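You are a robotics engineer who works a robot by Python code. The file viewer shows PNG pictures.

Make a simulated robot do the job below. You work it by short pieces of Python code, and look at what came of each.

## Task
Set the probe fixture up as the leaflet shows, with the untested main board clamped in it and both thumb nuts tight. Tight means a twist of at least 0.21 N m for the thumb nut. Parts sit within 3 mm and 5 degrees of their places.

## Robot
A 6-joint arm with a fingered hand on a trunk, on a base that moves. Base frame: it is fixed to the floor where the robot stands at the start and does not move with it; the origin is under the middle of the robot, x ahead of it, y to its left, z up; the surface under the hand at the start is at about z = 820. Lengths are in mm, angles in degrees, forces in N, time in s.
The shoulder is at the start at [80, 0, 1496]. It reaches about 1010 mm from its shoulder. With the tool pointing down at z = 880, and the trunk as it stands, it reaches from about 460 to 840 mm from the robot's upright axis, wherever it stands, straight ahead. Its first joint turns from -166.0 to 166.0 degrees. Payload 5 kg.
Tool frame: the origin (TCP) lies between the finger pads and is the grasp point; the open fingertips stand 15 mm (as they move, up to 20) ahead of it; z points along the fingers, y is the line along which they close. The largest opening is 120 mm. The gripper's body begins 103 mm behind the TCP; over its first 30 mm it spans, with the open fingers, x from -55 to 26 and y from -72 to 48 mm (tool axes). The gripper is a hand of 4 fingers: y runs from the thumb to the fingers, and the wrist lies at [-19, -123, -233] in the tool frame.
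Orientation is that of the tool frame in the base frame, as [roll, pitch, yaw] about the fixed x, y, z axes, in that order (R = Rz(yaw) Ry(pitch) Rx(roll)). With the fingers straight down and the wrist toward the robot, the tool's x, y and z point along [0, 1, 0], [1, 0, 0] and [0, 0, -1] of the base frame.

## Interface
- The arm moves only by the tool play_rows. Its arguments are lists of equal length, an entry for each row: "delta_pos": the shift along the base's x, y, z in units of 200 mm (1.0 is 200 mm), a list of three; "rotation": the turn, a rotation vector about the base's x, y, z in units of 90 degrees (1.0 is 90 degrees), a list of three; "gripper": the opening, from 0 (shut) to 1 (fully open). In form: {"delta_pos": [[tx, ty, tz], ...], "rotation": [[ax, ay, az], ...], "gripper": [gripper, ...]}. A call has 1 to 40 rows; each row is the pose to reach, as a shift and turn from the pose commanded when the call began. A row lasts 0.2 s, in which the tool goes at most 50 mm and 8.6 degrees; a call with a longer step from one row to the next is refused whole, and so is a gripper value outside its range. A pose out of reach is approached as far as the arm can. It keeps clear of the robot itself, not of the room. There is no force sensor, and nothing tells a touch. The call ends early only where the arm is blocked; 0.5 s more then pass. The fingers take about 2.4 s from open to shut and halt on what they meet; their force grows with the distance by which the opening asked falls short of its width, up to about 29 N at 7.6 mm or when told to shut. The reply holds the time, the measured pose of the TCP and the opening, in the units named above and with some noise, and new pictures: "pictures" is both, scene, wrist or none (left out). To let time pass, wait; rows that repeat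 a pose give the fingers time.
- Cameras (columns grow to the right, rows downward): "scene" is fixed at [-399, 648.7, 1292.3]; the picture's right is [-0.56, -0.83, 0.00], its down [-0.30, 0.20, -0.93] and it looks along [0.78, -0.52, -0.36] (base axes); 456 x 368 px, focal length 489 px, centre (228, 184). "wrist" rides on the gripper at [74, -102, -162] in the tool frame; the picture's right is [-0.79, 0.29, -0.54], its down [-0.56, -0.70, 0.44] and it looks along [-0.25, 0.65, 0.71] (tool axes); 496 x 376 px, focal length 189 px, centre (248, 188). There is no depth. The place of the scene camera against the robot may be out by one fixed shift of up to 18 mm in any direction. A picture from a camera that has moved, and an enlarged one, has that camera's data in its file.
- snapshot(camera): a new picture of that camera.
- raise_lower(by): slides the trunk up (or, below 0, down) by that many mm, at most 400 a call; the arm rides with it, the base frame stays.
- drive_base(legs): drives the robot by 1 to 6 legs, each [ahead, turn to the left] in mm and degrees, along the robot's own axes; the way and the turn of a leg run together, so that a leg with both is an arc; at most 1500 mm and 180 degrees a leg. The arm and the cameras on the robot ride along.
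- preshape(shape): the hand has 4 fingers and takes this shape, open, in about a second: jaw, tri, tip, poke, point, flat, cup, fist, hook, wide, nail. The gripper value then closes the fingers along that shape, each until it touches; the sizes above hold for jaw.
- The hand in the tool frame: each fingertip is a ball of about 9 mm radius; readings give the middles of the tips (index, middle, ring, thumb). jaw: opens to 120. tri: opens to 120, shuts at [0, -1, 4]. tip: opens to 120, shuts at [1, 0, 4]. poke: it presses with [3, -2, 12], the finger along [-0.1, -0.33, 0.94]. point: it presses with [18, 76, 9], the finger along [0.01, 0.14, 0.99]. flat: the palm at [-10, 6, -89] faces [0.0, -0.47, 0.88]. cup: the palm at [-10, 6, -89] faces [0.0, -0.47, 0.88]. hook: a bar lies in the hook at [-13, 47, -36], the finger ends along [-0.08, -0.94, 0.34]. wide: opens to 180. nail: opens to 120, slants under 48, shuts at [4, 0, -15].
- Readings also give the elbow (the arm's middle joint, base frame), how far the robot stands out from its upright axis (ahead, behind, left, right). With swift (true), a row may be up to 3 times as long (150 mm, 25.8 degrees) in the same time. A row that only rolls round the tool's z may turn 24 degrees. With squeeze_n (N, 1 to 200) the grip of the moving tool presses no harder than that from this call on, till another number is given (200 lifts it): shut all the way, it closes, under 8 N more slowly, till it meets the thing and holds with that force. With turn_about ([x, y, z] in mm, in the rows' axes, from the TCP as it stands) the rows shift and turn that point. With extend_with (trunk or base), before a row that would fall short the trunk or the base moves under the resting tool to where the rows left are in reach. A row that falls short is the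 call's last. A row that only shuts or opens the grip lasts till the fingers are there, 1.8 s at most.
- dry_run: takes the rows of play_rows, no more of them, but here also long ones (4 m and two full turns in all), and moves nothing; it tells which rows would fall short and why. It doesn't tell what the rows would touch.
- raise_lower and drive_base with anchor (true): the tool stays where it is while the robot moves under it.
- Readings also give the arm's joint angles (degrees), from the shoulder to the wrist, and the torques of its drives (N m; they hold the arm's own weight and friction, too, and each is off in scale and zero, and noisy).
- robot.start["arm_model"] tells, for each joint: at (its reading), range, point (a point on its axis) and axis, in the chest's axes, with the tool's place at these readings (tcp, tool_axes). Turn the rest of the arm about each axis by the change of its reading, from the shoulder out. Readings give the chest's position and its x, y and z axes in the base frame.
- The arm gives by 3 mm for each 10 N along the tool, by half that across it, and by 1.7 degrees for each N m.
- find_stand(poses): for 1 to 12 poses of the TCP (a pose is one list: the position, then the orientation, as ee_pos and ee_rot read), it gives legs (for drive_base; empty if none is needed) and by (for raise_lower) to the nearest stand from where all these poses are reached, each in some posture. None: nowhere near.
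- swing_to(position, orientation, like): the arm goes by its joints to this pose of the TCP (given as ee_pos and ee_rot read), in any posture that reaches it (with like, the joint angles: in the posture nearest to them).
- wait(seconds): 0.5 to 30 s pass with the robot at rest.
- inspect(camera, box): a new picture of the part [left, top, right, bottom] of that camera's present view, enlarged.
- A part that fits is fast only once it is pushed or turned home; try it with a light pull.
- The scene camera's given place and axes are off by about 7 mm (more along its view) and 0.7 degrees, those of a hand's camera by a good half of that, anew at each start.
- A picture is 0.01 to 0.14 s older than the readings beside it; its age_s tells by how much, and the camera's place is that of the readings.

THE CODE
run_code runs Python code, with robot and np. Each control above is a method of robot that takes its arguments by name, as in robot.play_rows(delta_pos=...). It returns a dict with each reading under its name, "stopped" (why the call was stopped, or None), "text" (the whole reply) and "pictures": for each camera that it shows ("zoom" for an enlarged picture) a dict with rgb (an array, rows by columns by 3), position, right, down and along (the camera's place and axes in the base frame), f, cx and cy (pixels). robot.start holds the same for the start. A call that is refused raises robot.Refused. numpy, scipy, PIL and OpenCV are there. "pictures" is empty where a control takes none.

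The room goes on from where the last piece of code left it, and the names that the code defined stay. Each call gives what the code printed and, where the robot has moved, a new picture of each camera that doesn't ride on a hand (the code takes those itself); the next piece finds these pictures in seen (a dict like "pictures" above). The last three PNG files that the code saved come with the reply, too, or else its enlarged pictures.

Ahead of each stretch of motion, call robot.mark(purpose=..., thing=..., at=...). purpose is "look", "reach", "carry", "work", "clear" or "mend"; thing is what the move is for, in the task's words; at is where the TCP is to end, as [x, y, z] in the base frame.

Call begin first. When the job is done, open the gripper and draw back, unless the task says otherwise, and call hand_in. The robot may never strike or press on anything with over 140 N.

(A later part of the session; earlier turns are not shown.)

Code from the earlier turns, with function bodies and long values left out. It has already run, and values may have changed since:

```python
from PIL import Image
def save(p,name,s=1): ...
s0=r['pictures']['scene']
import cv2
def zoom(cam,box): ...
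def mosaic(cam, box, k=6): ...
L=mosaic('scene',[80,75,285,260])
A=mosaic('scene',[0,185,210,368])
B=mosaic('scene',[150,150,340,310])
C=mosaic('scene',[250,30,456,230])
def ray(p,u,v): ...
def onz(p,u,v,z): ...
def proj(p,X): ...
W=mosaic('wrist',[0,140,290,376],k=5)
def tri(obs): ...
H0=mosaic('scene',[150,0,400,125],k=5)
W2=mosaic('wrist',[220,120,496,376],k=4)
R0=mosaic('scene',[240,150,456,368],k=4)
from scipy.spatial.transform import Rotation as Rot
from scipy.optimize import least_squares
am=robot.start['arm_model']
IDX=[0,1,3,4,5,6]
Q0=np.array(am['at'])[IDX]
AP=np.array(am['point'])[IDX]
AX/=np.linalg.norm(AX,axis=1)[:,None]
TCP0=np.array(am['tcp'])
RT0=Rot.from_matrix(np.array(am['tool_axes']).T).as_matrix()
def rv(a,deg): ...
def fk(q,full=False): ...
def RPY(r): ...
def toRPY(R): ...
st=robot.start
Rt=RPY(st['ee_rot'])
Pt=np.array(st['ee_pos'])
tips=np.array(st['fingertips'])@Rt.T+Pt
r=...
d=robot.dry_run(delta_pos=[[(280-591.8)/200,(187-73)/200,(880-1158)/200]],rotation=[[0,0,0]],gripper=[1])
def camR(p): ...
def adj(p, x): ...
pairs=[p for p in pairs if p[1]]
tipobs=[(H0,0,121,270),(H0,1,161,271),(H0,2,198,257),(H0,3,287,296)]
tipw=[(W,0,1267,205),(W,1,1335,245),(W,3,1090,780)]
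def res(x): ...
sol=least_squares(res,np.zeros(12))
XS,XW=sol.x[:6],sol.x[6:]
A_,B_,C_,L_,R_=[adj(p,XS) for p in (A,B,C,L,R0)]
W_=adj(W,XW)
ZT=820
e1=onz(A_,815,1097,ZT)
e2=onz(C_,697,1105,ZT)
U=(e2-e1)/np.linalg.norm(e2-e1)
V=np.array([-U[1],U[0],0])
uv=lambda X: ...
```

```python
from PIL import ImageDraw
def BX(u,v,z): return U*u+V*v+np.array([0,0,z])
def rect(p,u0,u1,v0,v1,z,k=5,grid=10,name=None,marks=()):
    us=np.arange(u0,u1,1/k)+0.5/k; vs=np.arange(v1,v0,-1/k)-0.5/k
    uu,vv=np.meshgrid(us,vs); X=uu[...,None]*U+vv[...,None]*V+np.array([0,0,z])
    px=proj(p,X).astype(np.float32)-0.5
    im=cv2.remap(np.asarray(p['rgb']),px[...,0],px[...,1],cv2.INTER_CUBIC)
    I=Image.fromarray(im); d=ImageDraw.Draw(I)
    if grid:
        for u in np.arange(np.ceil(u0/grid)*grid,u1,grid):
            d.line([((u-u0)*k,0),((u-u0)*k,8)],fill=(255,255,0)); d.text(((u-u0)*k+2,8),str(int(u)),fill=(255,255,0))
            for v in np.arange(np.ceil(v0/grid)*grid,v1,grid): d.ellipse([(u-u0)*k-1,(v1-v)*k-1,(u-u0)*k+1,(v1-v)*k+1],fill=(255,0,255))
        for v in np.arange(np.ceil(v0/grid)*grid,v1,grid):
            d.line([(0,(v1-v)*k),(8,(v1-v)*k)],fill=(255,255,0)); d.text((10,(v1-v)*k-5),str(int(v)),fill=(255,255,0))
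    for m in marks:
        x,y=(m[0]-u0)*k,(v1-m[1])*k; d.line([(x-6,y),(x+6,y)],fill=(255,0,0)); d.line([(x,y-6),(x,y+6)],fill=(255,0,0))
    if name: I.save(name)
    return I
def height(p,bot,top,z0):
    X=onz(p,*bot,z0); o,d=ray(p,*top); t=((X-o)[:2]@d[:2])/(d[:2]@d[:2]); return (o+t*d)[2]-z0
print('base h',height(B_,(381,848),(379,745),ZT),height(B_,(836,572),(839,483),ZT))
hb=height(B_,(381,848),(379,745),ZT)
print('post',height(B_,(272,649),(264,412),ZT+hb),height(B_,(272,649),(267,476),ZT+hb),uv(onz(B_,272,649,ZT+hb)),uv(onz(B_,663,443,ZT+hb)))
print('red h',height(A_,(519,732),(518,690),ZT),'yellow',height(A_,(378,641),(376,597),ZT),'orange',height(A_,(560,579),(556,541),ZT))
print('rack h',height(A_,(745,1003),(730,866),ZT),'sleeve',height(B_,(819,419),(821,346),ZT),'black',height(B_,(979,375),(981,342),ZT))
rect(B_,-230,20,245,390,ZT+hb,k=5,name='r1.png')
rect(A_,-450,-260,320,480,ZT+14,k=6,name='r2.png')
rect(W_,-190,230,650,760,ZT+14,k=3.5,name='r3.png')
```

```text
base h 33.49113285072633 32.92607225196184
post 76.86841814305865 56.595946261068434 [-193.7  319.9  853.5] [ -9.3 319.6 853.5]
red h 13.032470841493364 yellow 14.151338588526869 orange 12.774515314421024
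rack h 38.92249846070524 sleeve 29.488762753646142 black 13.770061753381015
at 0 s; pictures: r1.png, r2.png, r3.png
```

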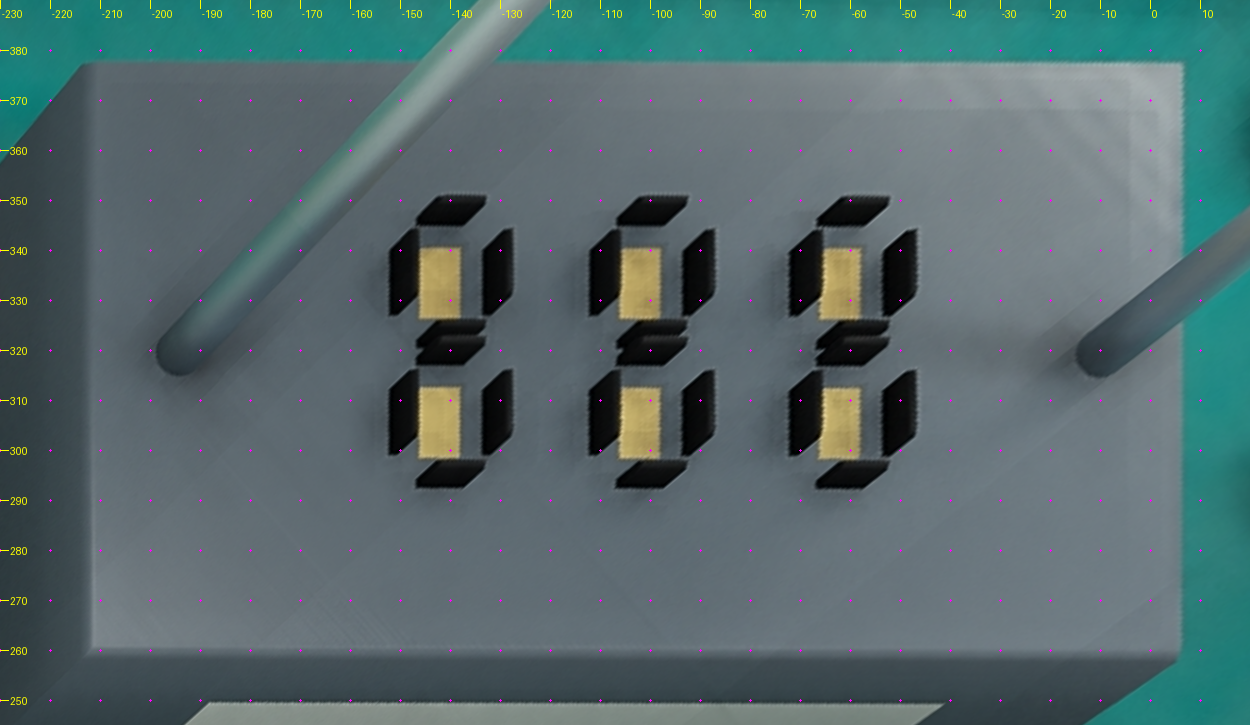

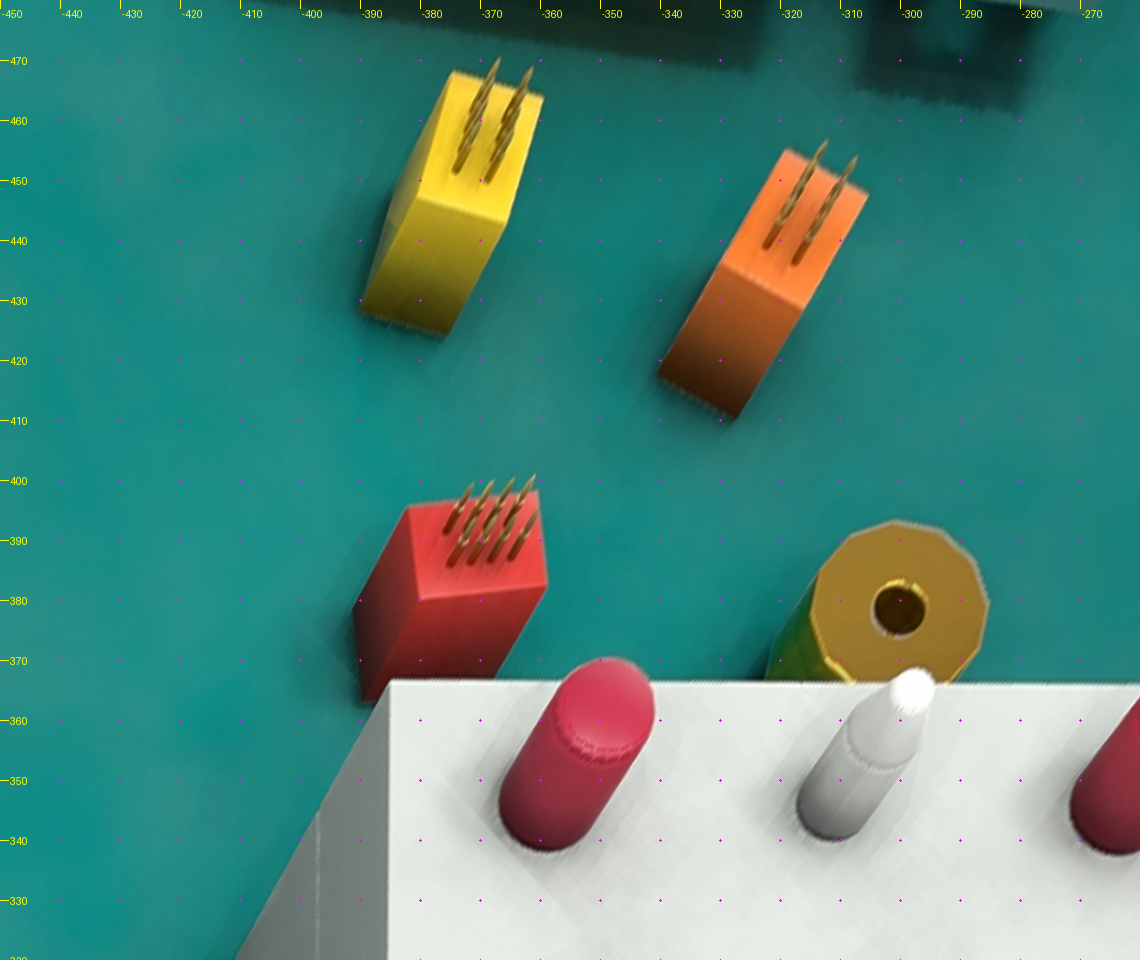

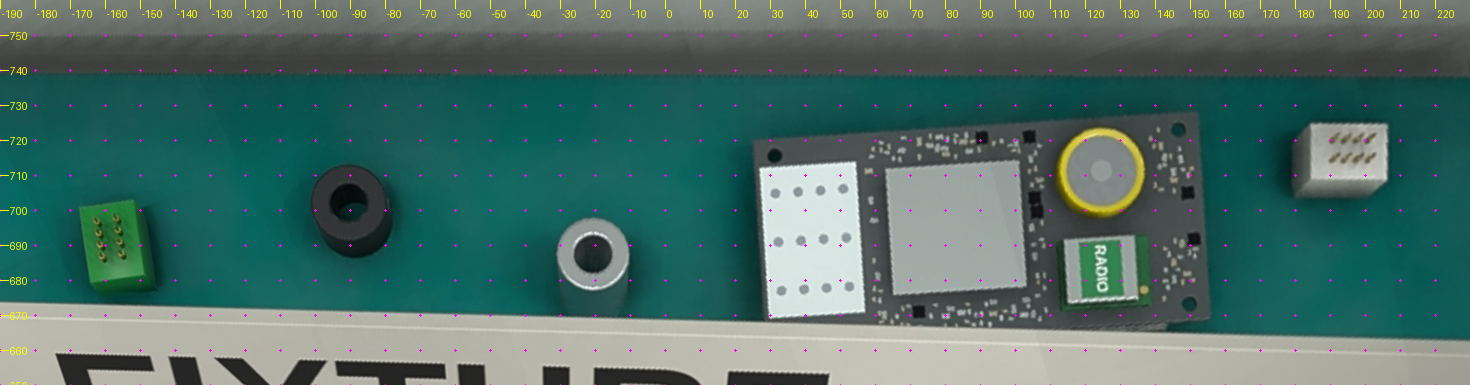

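```python
def onv(p,u,v,vv):
    o,d=ray(p,u,v); return o+d*(vv-o@V)/(d@V)
def onu(p,u,v,uu):
    o,d=ray(p,u,v); return o+d*(uu-o@U)/(d@U)
print('brace',uv(onz(L_,255,830,ZT+3)))
print('leaf tl',uv(onu(L_,35,195,-207)),uv(onu(L_,35,195,-212)))
print('brace2',uv(onz(C_,113,665,ZT+3)))
for vv in (230,250):
    print('legs',vv,[uv(onv(R_,*c,vv)) for c in [(335,420),(372,400),(410,380),(305,850),(335,850),(385,850)]])
D=mosaic('scene',[0,270,330,368],k=4); save(D,'D.png')
print([uv(onv(adj(D,XS),*c,250)) for c in [(10,100)]])
E=mosaic('scene',[0,100,150,260],k=6); save(E,'E.png')
```

```text
brace [-125.   626.5  823. ]
leaf tl [-207.   597.7 1084.2] [-212.   589.6 1086.2]
brace2 [561.6 734.4 823. ]
legs 230 [array([ 96.1, 230. , 770.8]), array([134.4, 230. , 766.9]), array([176.1, 230. , 762.4]), array([100.1, 230. , 483. ]), array([136.1, 230. , 459.3]), array([201.1, 230. , 416.6])]
legs 250 [array([131.5, 250. , 748.2]), array([171.6, 250. , 744.2]), array([215.1, 250. , 739.4]), array([135.7, 250. , 447.8]), array([173.3, 250. , 423.1]), array([241.1, 250. , 378.6])]
[array([-547.4,  250. ,  987.3])]
at 0 s; pictures: D.png, E.png
```

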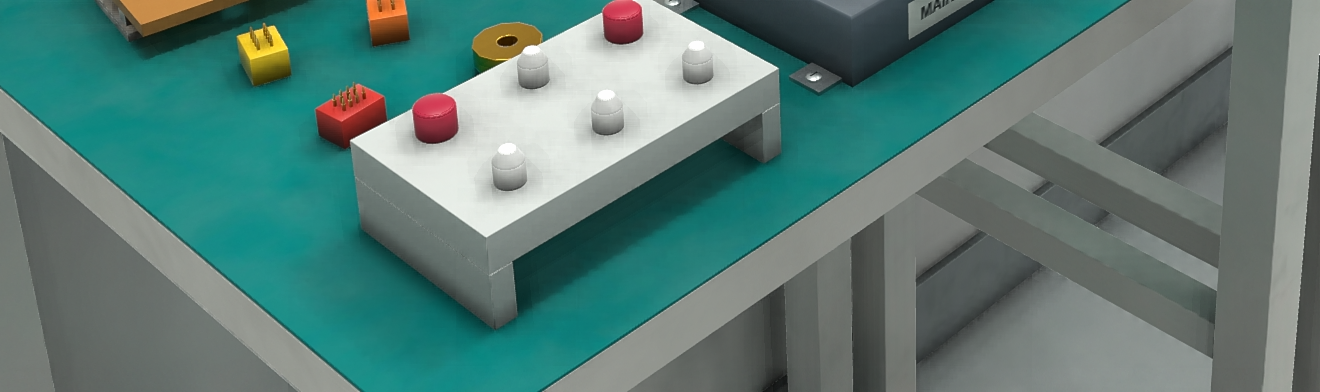

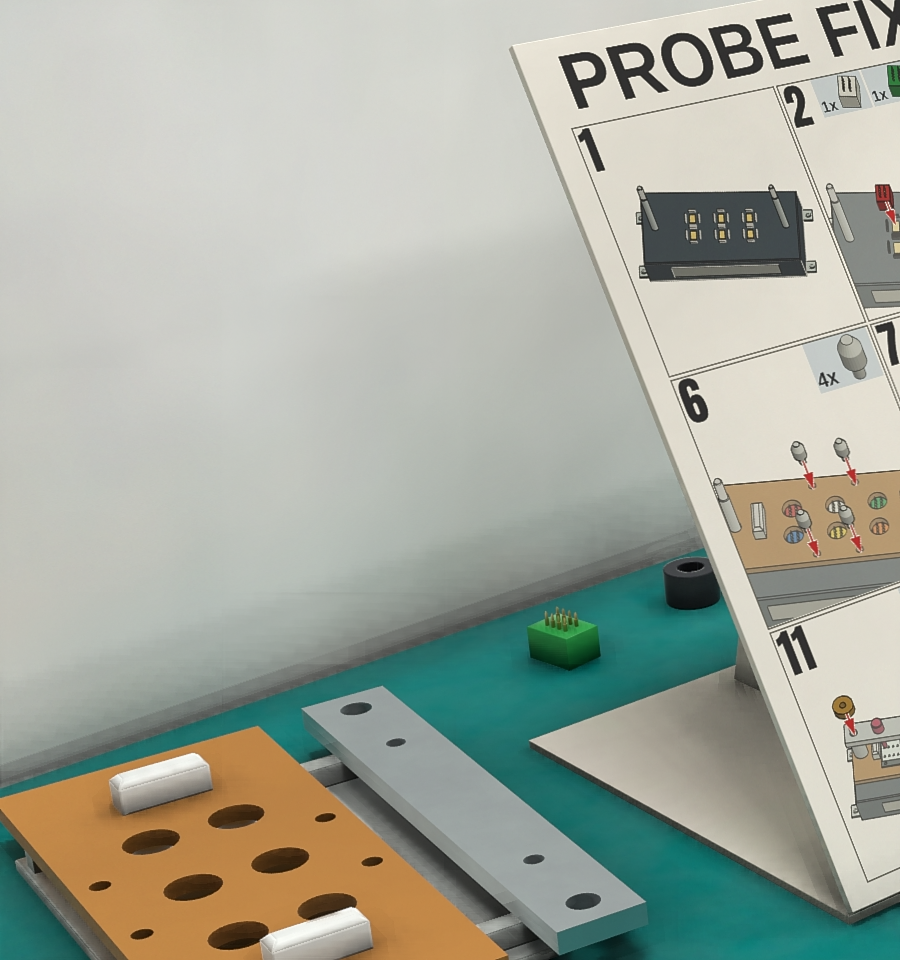

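```python
from scipy.spatial.transform import Slerp
from scipy.ndimage import gaussian_filter1d
Z=np.array([0,0,1.])
def ik(p,R,chest,yaw,q0,it=60):
    Rc=rv(Z,yaw); pl=Rc.T@(np.asarray(p)-chest); Rl=Rc.T@R; q=np.array(q0,float)
    for _ in range(it):
        pp,RR,pts,axs=fk(q,True)
        e=np.r_[pl-pp,200*Rot.from_matrix(Rl@RR.T).as_rotvec()]
        if np.linalg.norm(e)<0.02: break
        J=np.vstack([np.cross(axs,pp-pts).T,200*axs.T])*np.pi/180
        dq=np.linalg.solve(J.T@J+0.002*np.eye(6),J.T@e); m=np.abs(dq).max()
        q+=dq*min(1,15/m)
    return q,float(np.linalg.norm(e))
def TR(ydeg,lean=0,tilt=0):
    # tool y at bench azimuth ydeg (0 = +v, 90 = -u); lean about tool y, tilt about tool x
    y=rv(Z,ydeg)@V; z=-Z; x=np.cross(y,z); R=np.array([x,y,z]).T
    return R@rv([0,1,0],lean)@rv([1,0,0],tilt)
class S: pass
S.p=np.array([591.4,72.9,1158.7]); S.R=RPY([180,0,90]); S.g=1.0; S.last=robot.start; LOG=[]
def note(r,tag=''):
    S.last=r; LOG.append((tag,S.p.copy(),S.R.copy(),{k:v for k,v in r.items() if k not in('pictures','text')}))
    m=np.array(r['ee_pos']); dR=np.degrees(Rot.from_matrix(RPY(r['ee_rot'])@S.R.T).as_rotvec())
    print(f"t={r['time_s']} stop={r['stopped']} uvz={uv(m)} meas-cmd={uv(m-S.p)} rot={dR} w={r['gripper_width']} q={np.array(r['joint angles'])[IDX]} chest={np.array(r['chest position'])}")
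    if r['stopped'] or 'short' in r['text']: print(r['text'])
def plan(wps,v=32,w=7.0,blend=1.0,p0=None,R0_=None,g0=None):
    # wps: list of (pos,R,g[,speed]); returns smooth rows of absolute poses
    P=[S.p if p0 is None else p0]; Rs=[S.R if R0_ is None else R0_]; G=[S.g if g0 is None else g0]; T=[0.]
    for wp in wps:
        p=P[-1] if wp[0] is None else np.asarray(wp[0],float); R=Rs[-1] if wp[1] is None else wp[1]; g=G[-1] if wp[2] is None else wp[2]
        vv=wp[3] if len(wp)>3 else v
        dt=max(np.linalg.norm(p-P[-1])/vv,np.degrees(Rot.from_matrix(R@Rs[-1].T).magnitude())/w,abs(g-G[-1])/0.085,0.3)
        P.append(p); Rs.append(R); G.append(g); T.append(T[-1]+dt)
    T=np.array(T); pad=1.5*blend; n=int(np.ceil(T[-1]+2*pad)); ts=np.linspace(-pad,T[-1]+pad,n*10+1); tc=np.clip(ts,0,T[-1])
    PP=np.stack([np.interp(tc,T,np.array(P)[:,i]) for i in range(3)],1); GG=np.interp(tc,T,G)
    Q=Slerp(T,Rot.from_matrix(np.array(Rs)))(tc).as_quat()
    for i in range(1,len(Q)):
        if Q[i]@Q[i-1]<0: Q[i]*=-1
    if blend>0:
        sg=0.6*blend/(ts[1]-ts[0]); f=lambda a: gaussian_filter1d(a,sg,axis=0,mode='nearest',truncate=2.5)
        PP,Q,GG=f(PP),f(Q),f(GG)
    rows=[(PP[i],Rot.from_quat(Q[i]).as_matrix(),float(np.clip(GG[i],0,1))) for i in range(10,len(ts),10)]
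    rows[-1]=(P[-1],Rs[-1],G[-1]); return rows
def args(rows):
    return dict(delta_pos=[((p-S.p)/200).tolist() for p,R,g in rows],rotation=[(np.degrees(Rot.from_matrix(R@S.R.T).as_rotvec())/90).tolist() for p,R,g in rows],gripper=[float(g) for p,R,g in rows])
def play(rows,tag='',**kw):
    for i in range(0,len(rows),40):
        ch=rows[i:i+40]; r=robot.play_rows(**args(ch),**kw)
        S.p,S.R,S.g=ch[-1][0].copy(),ch[-1][1].copy(),ch[-1][2]; note(r,tag)
        if r['stopped']: break
    return r
def dry(rows):
    k=max(1,int(np.ceil(len(rows)/40))); rr=rows[::-1][::k][::-1]
    print(robot.dry_run(**args(rr))['text'].split('\n')[0])
def qnow(): return np.array(S.last['joint angles'])[IDX]
def chestnow():
    ax=np.array(S.last['chest axes'])[0]; return np.array(S.last['chest position']),np.degrees(np.arctan2(ax[1],ax[0]))
def joints(rows,show=3,chest=None,yaw=None,q=None):
    c,y=chestnow(); c=c if chest is None else chest; y=y if yaw is None else yaw; q=qnow() if q is None else q; out=[]
    for i,(p,R,g) in enumerate(rows):
        q,e=ik(p,R,c,y,q); out.append(q)
        if show and (i%show==0 or i==len(rows)-1): print(i,uv(p),q,round(e,1),'elbow',uv(rv(Z,y)@fk(q,True)[2][2]+c))
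    return np.array(out)
robot.mark(purpose='reach',thing='red probe block',at=BX(-371,389,835).tolist())
r=robot.preshape(shape='tip'); note(r); print(r['text'])
H1=mosaic('scene',[150,0,250,80],k=6); save(H1,'H1.png',1.5)
save(robot.snapshot(camera='wrist')['pictures']['wrist'],'w.png',2)
rows=plan([(BX(-150,480,1130),TR(-4),0.6),(BX(-371,389,920),TR(6),0.3)]); joints(rows); dry(rows)
```

```text
t=0.9 stop=None uvz=[  73.2  591.7 1158.6] meas-cmd=[ 0.1  0.3 -0.1] rot=[0.1 0.  0.1] w=116.2 q=[  -7.9   20.   127.3   -5.1 -110.4    4.5] chest=[   0.1   -0.5 1496.2]
time_s: 0.9
ee_pos: [591.7, 72.9, 1158.6]
ee_rot: [180.0, -0.1, 90.1]
gripper_width: 116.2
shape: tip
fingertips: [[-0.2, 63.8, 4.8], [-12.2, -3.8, -50.0], [-33.0, -8.2, -63.0], [-0.9, -70.2, 1.8]]
joint angles: [-7.9, 20.0, 0.0, 127.3, -5.1, -110.4, 4.5]
joint torques: [0.08, 13.46, 0.3, 8.22, 0.07, 1.61, -0.06]
elbow: [252.0, 23.0, 1124.8]
trunk travel left (down, up): [-775.0, 65.0]
robot x, y, heading: [3.3, -3.2, 0.3]
stands out: [667.0, 296.0, 338.0, 338.0]
chest position: [0.1, -0.5, 1496.2]
chest axes: [[1.0, 0.0, 0.0], [0.0, 1.0, 0.0], [0.0, 0.0, 1.0]]
0 [  71.5  590.5 1158.5] [  -8.1   19.9  127.4   -5.2 -110.4    4.6] 0.0 elbow [  38.1  251.2 1126.6]
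3 [   3.2  556.5 1149.7] [ -17.5   15.2  133.2   -9.2 -112.     8. ] 0.0 elbow [  11.5  221.2 1113.6]
6 [ -81.3  514.3 1138.8] [ -31.4   10.8  137.2  -15.6 -112.8   13.7] 0.0 elbow [ -14.   186.9 1103.8]
9 [-162.   475.2 1117.4] [ -45.9    7.5  136.6  -21.9 -111.    21.3] 0.0 elbow [ -28.3  155.3 1097.8]
12 [-228.3  447.8 1055.6] [ -57.     2.7  129.   -25.  -101.8   31.6] 0.0 elbow [ -19.4  119.9 1091.5]
15 [-294.3  420.6  992.9] [-66.7   1.6 118.2 -27.6 -93.6  41.8] 0.0 elbow [ -19.8  107.9 1090.5]
18 [-358.9  394.   931.5] [-74.7   3.7 104.9 -29.7 -86.   51.2] 0.0 elbow [ -36.5  109.3 1092.6]
20 [-371.  389.  920.] [-76.    4.4 102.1 -30.1 -84.5  52.9] 0.0 elbow [ -41.6  110.3 1093.4]
every row is in reach
at 1 s; pictures: scene, H1.png, w.png
```

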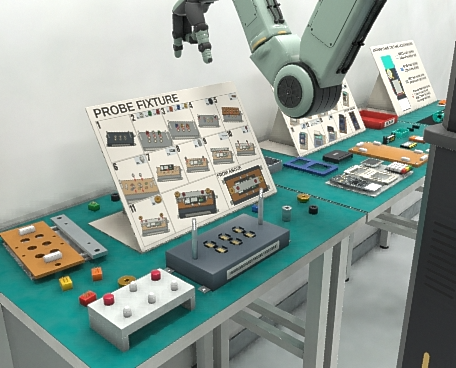

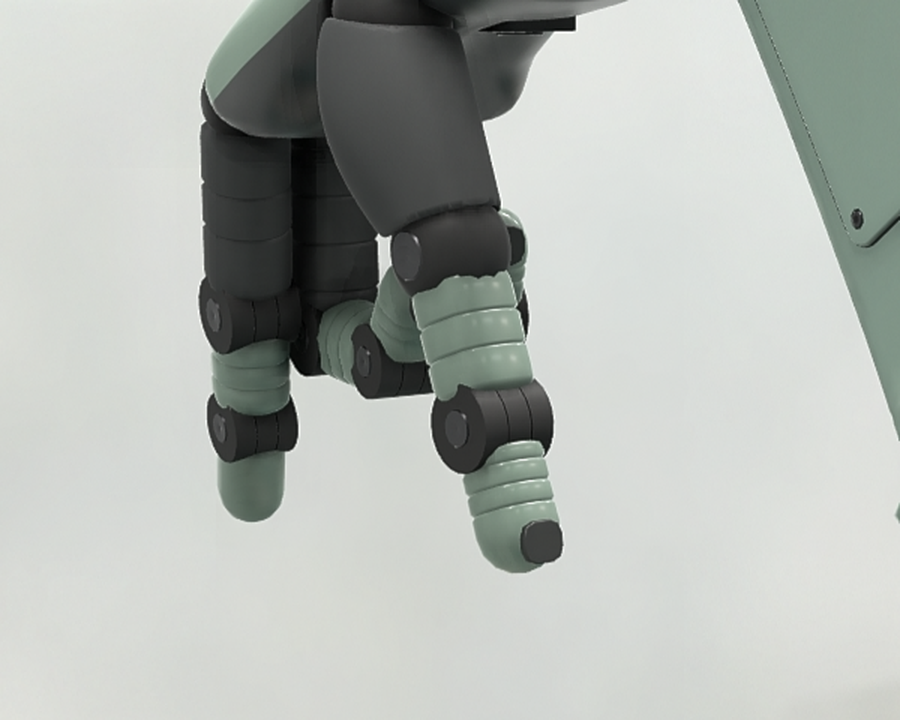

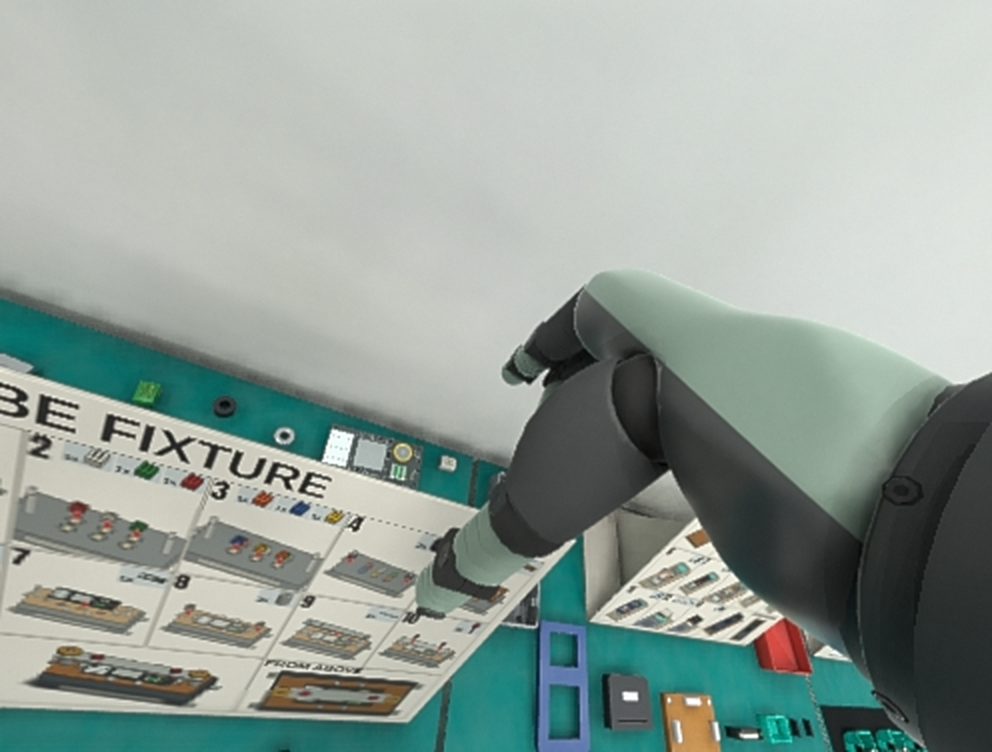

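```python
r=play(plan([(BX(-150,480,1130),TR(-4),0.55),(BX(-270,430,1030),TR(1),0.4)]),'to red 1')
print(r['fingertips'],r['stands out'])
P1=mosaic('wrist',[0,100,496,376],k=3); save(P1,'P1.png'); P1['st']=(S.p.copy(),S.R.copy(),S.last)
H2=mosaic('scene',[0,0,260,200],k=5); save(H2,'H2.png')
```

```text
t=4.5 stop=None uvz=[-269.1  429.3 1028.2] meas-cmd=[ 0.9 -0.7 -1.8] rot=[-0.1 -0.1  0.2] w=45.2 q=[-63.6   2.6 123.9 -27.3 -98.9  37.3] chest=[   0.2   -0.4 1496.2]
[[0.2, 32.8, 5.2], [-12.5, -4.2, -55.6], [-33.0, -7.9, -64.7], [-0.6, -35.5, 3.4]] [410.0, 296.0, 425.0, 338.0]
at 4 s; pictures: scene, P1.png, H2.png
```

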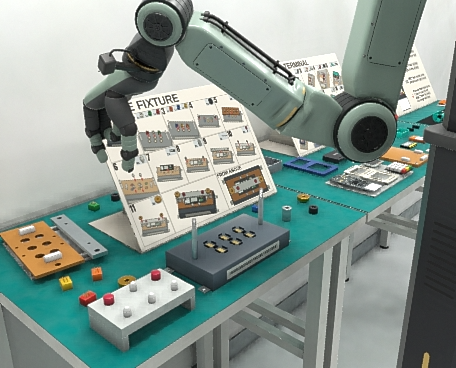

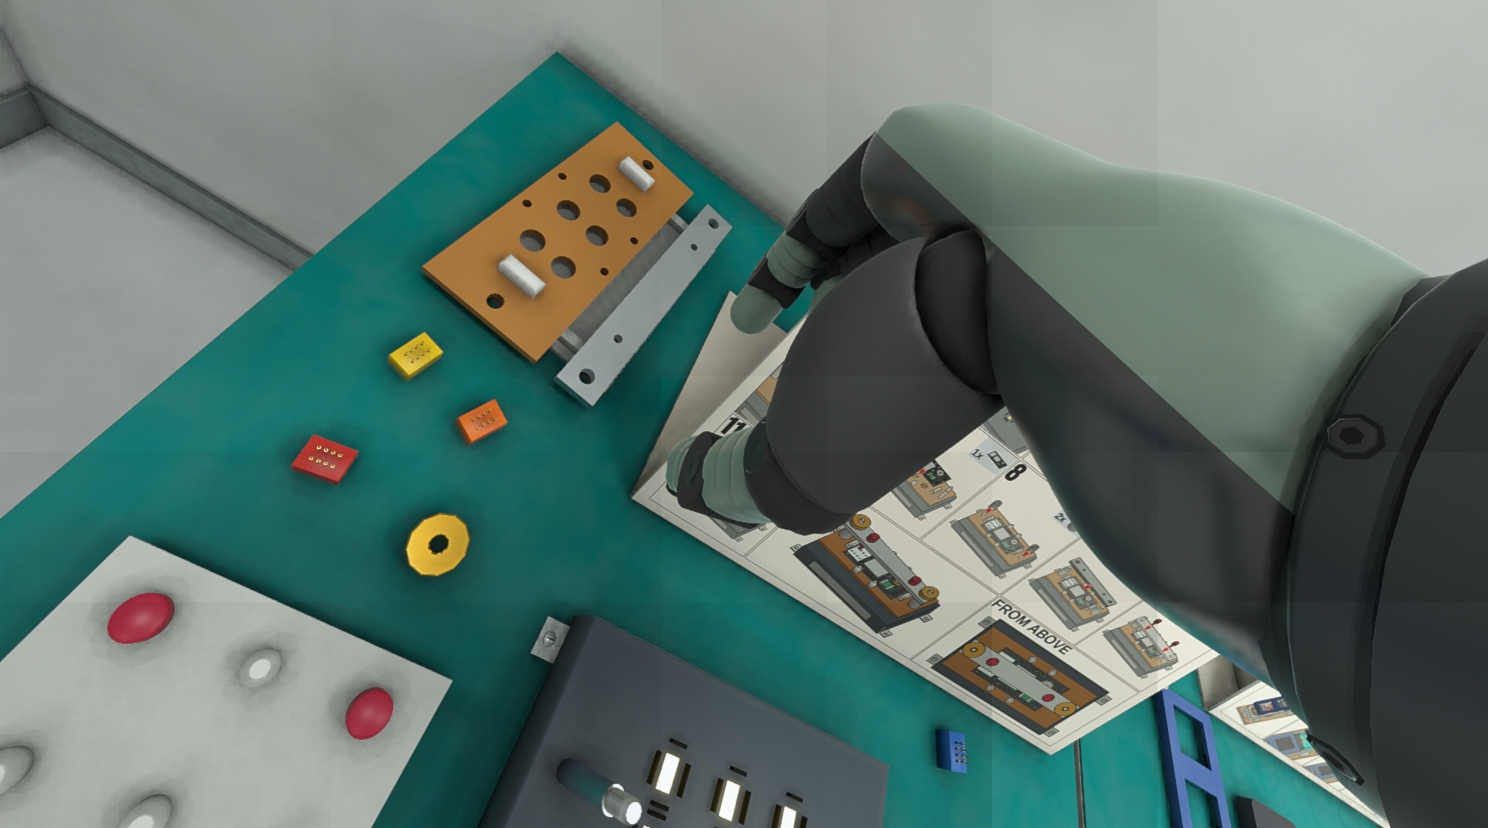

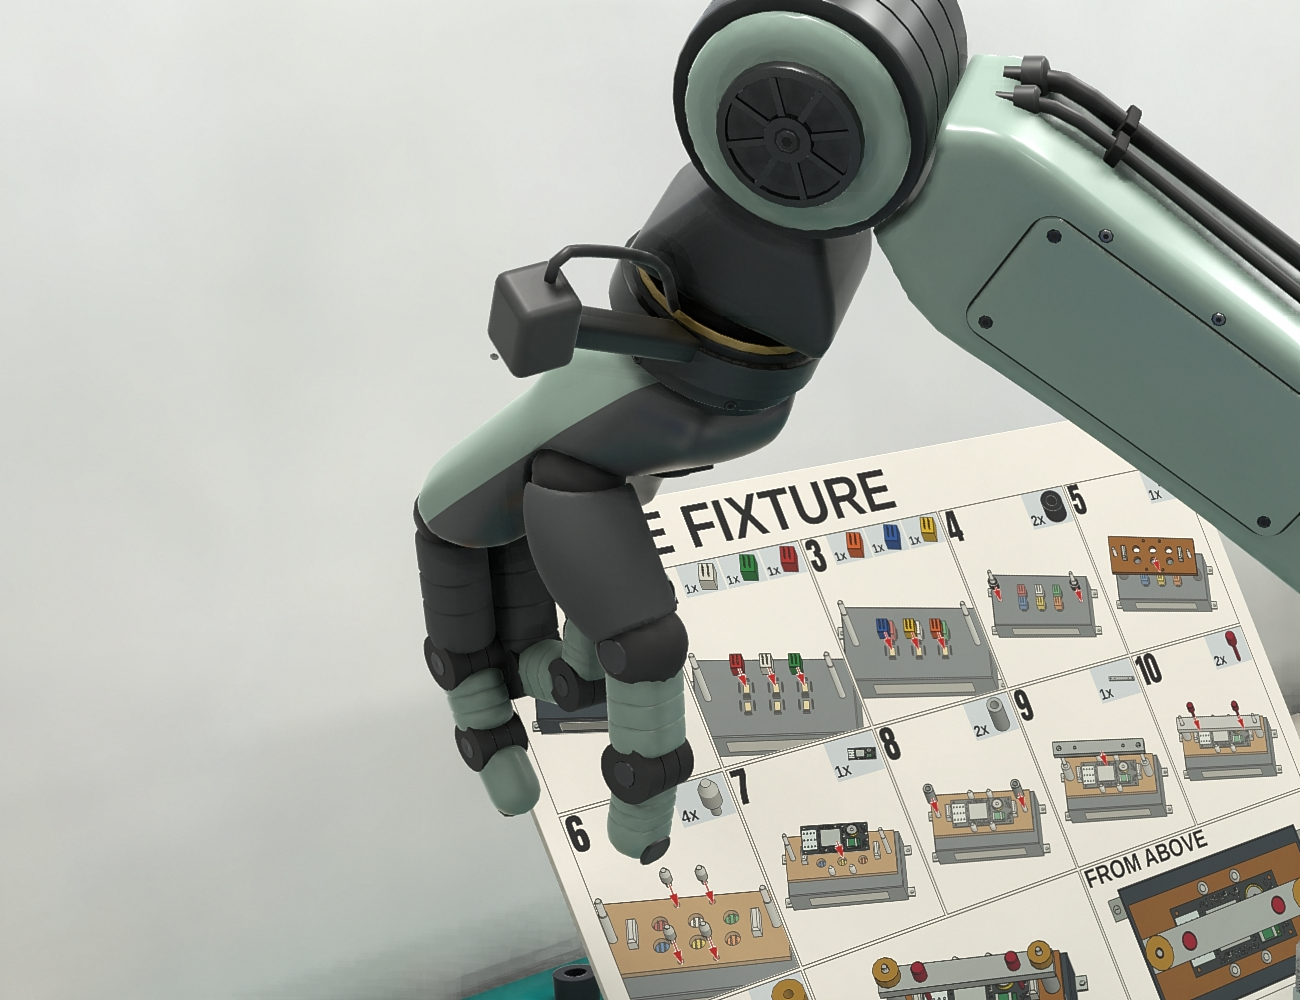

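```python
P1h=mosaic('wrist',[0,100,360,376],k=6)
H2b=mosaic('scene',[120,0,456,175],k=4); save(H2b,'H2b.png')
W['id']=0; W2['id']=0; P1['id']=1; P1h['id']=1
for p in (A,B,C,L,H0,H1,H2,H2b,R0,D,E): p['id']='s'
pairs+= [((A,347,477),(P1,495,301)),((A,142,424),(P1,527,203)),((A,100,376),(P1,562,176)),((A,372,351),(P1,604,271)),((A,325,307),(P1,634,241)),
 ((A,583,391),(P1,587,376)),((A,534,349),(P1,618,339)),((A,396,232),(P1,694,247)),((A,356,199),(P1,713,223)),((A,760,571),(P1,438,544)),((A,526,721),(P1,130,536)),((A,960,500),(P1,452,681)),((A,1010,512),(P1,549,638)),
 ((B,92,611),(P1,593,616)),((B,562,380),(P1,889,766)),((B,360,571),(P1,668,774)),((B,448,526),(P1,729,801)),((L,911,693),(P1,975,650)),((L,1088,623),(P1,1065,708)),((L,947,679),(P1,992,662)),((L,1053,635),(P1,1048,698)),((A,258,216),(P1,694,193)),((A,303,200),(P1,709,204))]
def tipsof(r): return np.array(r['fingertips'])@RPY(r['ee_rot']).T+np.array(r['ee_pos'])
TIPOBS=[(H0,tips[0],121,270),(H0,tips[1],161,271),(H0,tips[2],198,257),(H0,tips[3],287,296),(H2,tipsof(S.last)[0],515,792),(H2,tipsof(S.last)[3],638,831)]
def BA(n,verbose=True):
    global XS,XW,XP
    def cam(p,x):
        if p['id']=='s': return adj(p,x[:6])
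        return adj(adj(p,x[12+6*p['id']:18+6*p['id']]),x[6:12])
    def res(x):
        out=[]; cache={}
        def cc(p):
            if id(p) not in cache: cache[id(p)]=cam(p,x)
            return cache[id(p)]
        for ob in pairs:
            o=[(cc(p),u,v) for p,u,v in ob]; X,_=tri(o)
            for p,u,v in o: out+=list((proj(p,X)-[u,v])/1.0)
        for p,X,u,v in TIPOBS: out+=list((proj(cc(p),X)-[u,v])/2.5)
        out+=list(x[:3]/0.45)+list(x[3:6]/10)+list(x[6:9]/0.3)+list(x[9:12]/2.5)
        for i in range(n): out+=list(x[12+6*i:15+6*i]/0.08)+list(x[15+6*i:18+6*i]/0.4)
        return np.array(out)
    sol=least_squares(res,np.r_[XS,XW,np.zeros(6*n)],loss='soft_l1'); XS,XW,XP=sol.x[:6],sol.x[6:12],sol.x[12:].reshape(n,6)
    sd=np.sqrt(np.diag(np.linalg.inv(sol.jac.T@sol.jac)))
    print('XS',np.round(XS,2).tolist(),'XW',np.round(XW,2).tolist(),'cost',sol.cost); print(np.round(sd[:12],2).tolist()); print(np.round(XP,2).tolist())
    print('tips',[(proj(cam(p,sol.x),X)-[u,v]) for p,X,u,v in TIPOBS])
    if verbose:
        for ob in pairs:
            X,e=tri([(cam(p,sol.x),u,v) for p,u,v in ob]); print(ob[0][1:],uv(X),e)
def K(p):
    if p['id']=='s': return adj(p,XS)
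    if isinstance(p['id'],int) and p['id']<len(XP): return adj(adj(p,XP[p['id']]),XW)
    return adj(p,XW)
BA(2)
```

```text
XS [-0.44, 0.07, 0.1, 7.1, 4.22, -1.27] XW [-0.28, 0.2, -0.13, 1.91, 0.49, -3.16] cost 14.586040750525761
[0.18, 0.21, 0.22, 3.97, 2.93, 5.1, 0.27, 0.21, 0.17, 2.41, 1.4, 2.65]
[[0.01, -0.0, 0.02, -0.01, -0.08, -0.04], [-0.02, 0.01, -0.03, 0.05, 0.1, -0.01]]
tips [array([0.4, 1.4]), array([-1.1, -0.1]), array([ 1.1, -0.7]), array([-1.4, -3.2]), array([-0.8,  1.4]), array([ 2.9, -0.6])]
(564, 117) [-158.7  689.5  834.1] [0.6, 0.6]
(690, 58) [-91.4 699.4 834.9] [0.5, 0.5]
(1182, 703) [200.4 428.8 826.4] [0.4, 0.4]
(920, 33) [ 202.7  577.8 1086.4] [0.1, 0.1]
(911, 693) [ 58.9 454.8 866.5] [0.1, 0.1]
(1088, 623) [163.3 451.5 866.4] [0.5, 0.5]
(297, 237) [-126.   571.2 1058.6] [0.1, 0.1]
(646, 164) [  33.3  566.4 1059.5] [0.0, 0.0]
(480, 198) [ -46.3  569.  1059.2] [0.0, 0.0]
(947, 679) [ 79.2 454.4 866.3] [0.1, 0.1]
(1053, 635) [142.6 452.7 866.9] [0.0, 0.0]
(200, 803) [372.3 534.6 833. ] [0.0, 0.0]
(347, 477) [-361.7  495.5  840.6] [0.1, 0.1]
(142, 424) [-386.8  571.8  840.2] [0.0, 0.0]
(100, 376) [-380.9  610.6  840.2] [0.1, 0.1]
(372, 351) [-315.3  560.4  840.9] [0.0, 0.0]
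(325, 307) [-309.2  599.4  840.8] [0.3, 0.3]
(583, 391) [-287.2  484.3  842.8] [0.0, 0.0]
(534, 349) [-281.8  519.2  842.9] [0.1, 0.1]
(396, 232) [-265.3  628.9  842.9] [0.1, 0.1]
(356, 199) [-260.4  664.1  842.8] [0.1, 0.1]
(760, 571) [-308.5  367.4  837.3] [0.1, 0.1]
(526, 721) [-411.   322.4  862. ] [0.0, 0.0]
(960, 500) [-272.8  321.1  862.8] [0.0, 0.0]
(1010, 512) [-229.2  352.7  826.3] [0.4, 0.4]
(92, 611) [-221.4  367.1  855.5] [0.1, 0.1]
(562, 380) [ -4.2 366.  857.4] [0.1, 0.1]
(360, 571) [-152.1  321.6  857.7] [0.3, 0.3]
(448, 526) [-112.7  321.3  857.8] [0.0, 0.0]
(911, 693) [ 55.2 451.3 868.8] [0.4, 0.4]
(1088, 623) [160.7 449.2 867.6] [0.3, 0.3]
(947, 679) [ 74.4 450.2 868.8] [0.1, 0.1]
(1053, 635) [137.1 448.3 869.5] [0.1, 0.1]
(258, 216) [-287.8  682.7  839.8] [0.2, 0.2]
(303, 200) [-271.1  682.   840.6] [0.2, 0.2]
at 4 s; pictures: H2b.png
```

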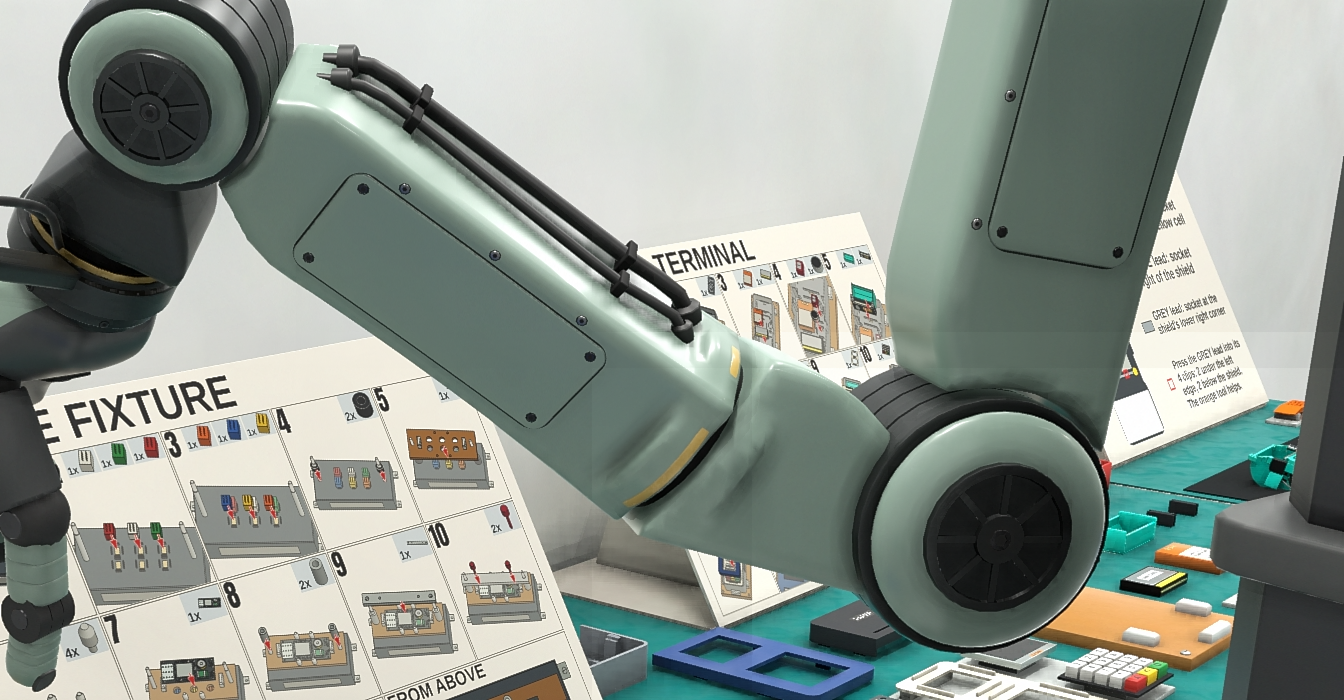

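```python
def merge():
    global pairs
    d={}
    for ob in pairs:
        key=(id(ob[0][0]),ob[0][1],ob[0][2]); d.setdefault(key,[ob[0]])
        for o in ob[1:]:
            if not any(o[0] is x[0] for x in d[key]): d[key].append(o)
    pairs=list(d.values())
pairs+=[((A,518,690),(P1,293,464)),((A,578,654),(P1,358,450)),((A,474,671),(P1,315,435))]
merge(); BA(2,False)
for ob in pairs[-3:]: print(uv(tri([(K(p),u,v) for p,u,v in ob])[0]),tri([(K(p),u,v) for p,u,v in ob])[1])
def side(ims,name):
    Wd=sum(i.width for i in ims)+6*(len(ims)-1); Ht=max(i.height for i in ims); I=Image.new('RGB',(Wd,Ht)); x=0
    for i in ims: I.paste(i,(x,0)); x+=i.width+6
    I.save(name); return I
side([rect(K(p),-400,-350,360,410,835,k=12,grid=5) for p in (A,P1h)],'r.png')
```

```text
XS [-0.62, -0.05, 0.08, 10.16, 1.73, -6.61] XW [-0.24, -0.02, -0.22, 3.84, -0.03, -2.87] cost 53.25555968322024
[0.13, 0.19, 0.22, 3.11, 2.45, 3.43, 0.27, 0.14, 0.17, 2.12, 1.29, 2.79]
[[-0.01, -0.0, 0.03, -0.0, -0.1, -0.14], [-0.01, 0.0, -0.04, 0.05, 0.1, 0.08]]
tips [array([0.5, 1.3]), array([-1.1, -0.4]), array([ 0.9, -1. ]), array([-2.6, -2.7]), array([-0.2,  1.3]), array([ 2.3, -0.5])]
[-386.7  370.5  834.5] [0.7, 0.7]
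[-364.   386.8  827.2] [5.8, 5.8]
[-389.   386.2  834.4] [0.3, 0.3]
at 4 s; pictures: r.png
```

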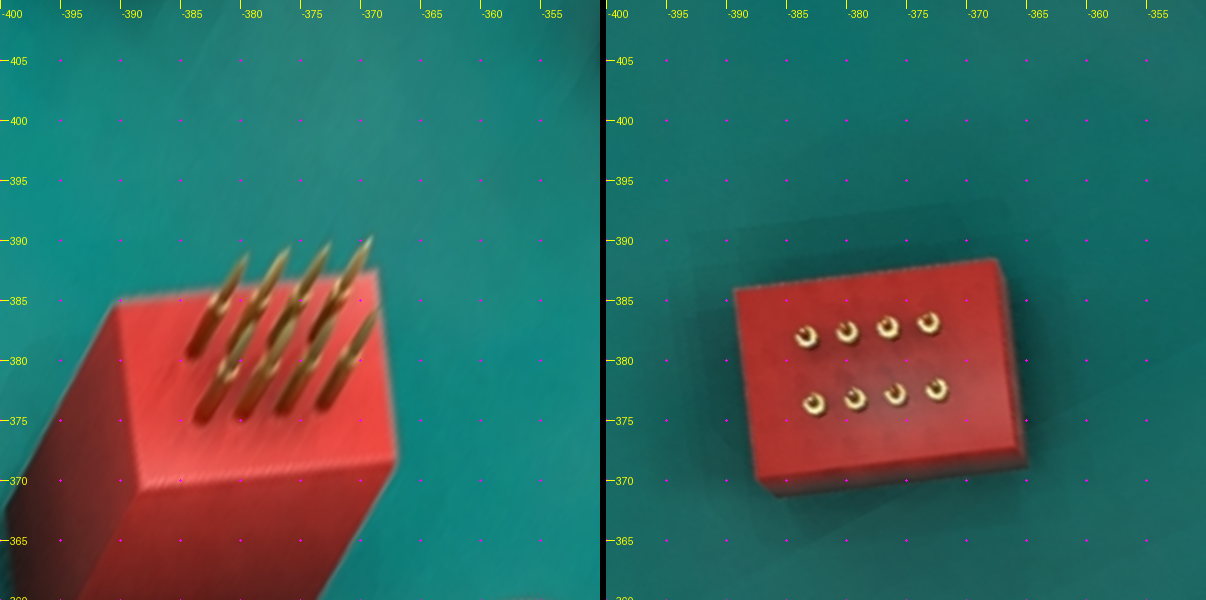

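```python
pairs=[ob for ob in pairs if ob[0][1:]!=(578,654)]
BA(2,False)
r=play(plan([(BX(-372,382,910),TR(6),0.27),(BX(-377.5,379.5,875),TR(6.3),0.27,20)]),'hover red')
print(r['fingertips'],r['stands out'])
SH={}
def shot(name,box=[100,130,350,376],k=6):
    p=mosaic('wrist',box,k=k); p['id']=name; p['st']=(S.p.copy(),S.R.copy(),S.last); SH[name]=p; return p
def sshot(X,hw=38,hh=30,k=6):
    c=proj(adj(s0,XS),X); l=np.clip(c[0]-hw,0,456-2*hw); t=np.clip(c[1]-hh,0,368-2*hh)
    p=mosaic('scene',[l,t,l+2*hw,t+2*hh],k=k); p['id']='s'; p['st']=(S.p.copy(),S.R.copy(),S.last); return p
P2=shot(2,[60,100,330,376],k=5); save(P2,'P2.png')
H3=sshot(S.p+[0,0,40],70,80); save(H3,'H3.png')
```

```text
XS [-0.61, -0.06, 0.08, 10.34, 1.94, -6.64] XW [-0.25, -0.03, -0.2, 4.16, -0.18, -2.59] cost 19.896338303942624
[0.13, 0.19, 0.22, 3.11, 2.45, 3.37, 0.27, 0.14, 0.16, 2.08, 1.29, 2.7]
[[-0.01, -0.01, 0.02, -0.01, -0.1, -0.13], [-0.01, 0.0, -0.04, 0.06, 0.09, 0.08]]
tips [array([0.5, 1.4]), array([-1.1, -0.3]), array([ 1. , -0.9]), array([-2.6, -2.6]), array([-0.3,  1.2]), array([ 2.2, -0.7])]
t=6.9 stop=None uvz=[-377.6  379.3  875.2] meas-cmd=[-0.1 -0.2  0.2] rot=[-0.3 -0.1  0.1] w=30.7 q=[-77.6   3.8  95.1 -31.2 -78.8  57.7] chest=[   0.1   -0.4 1496.2]
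[[0.6, 24.6, 5.1], [-10.9, -4.3, -55.8], [-33.0, -7.9, -64.7], [0.2, -26.2, 3.5]] [335.0, 296.0, 505.0, 338.0]
at 7 s; pictures: scene, P2.png, H3.png
```

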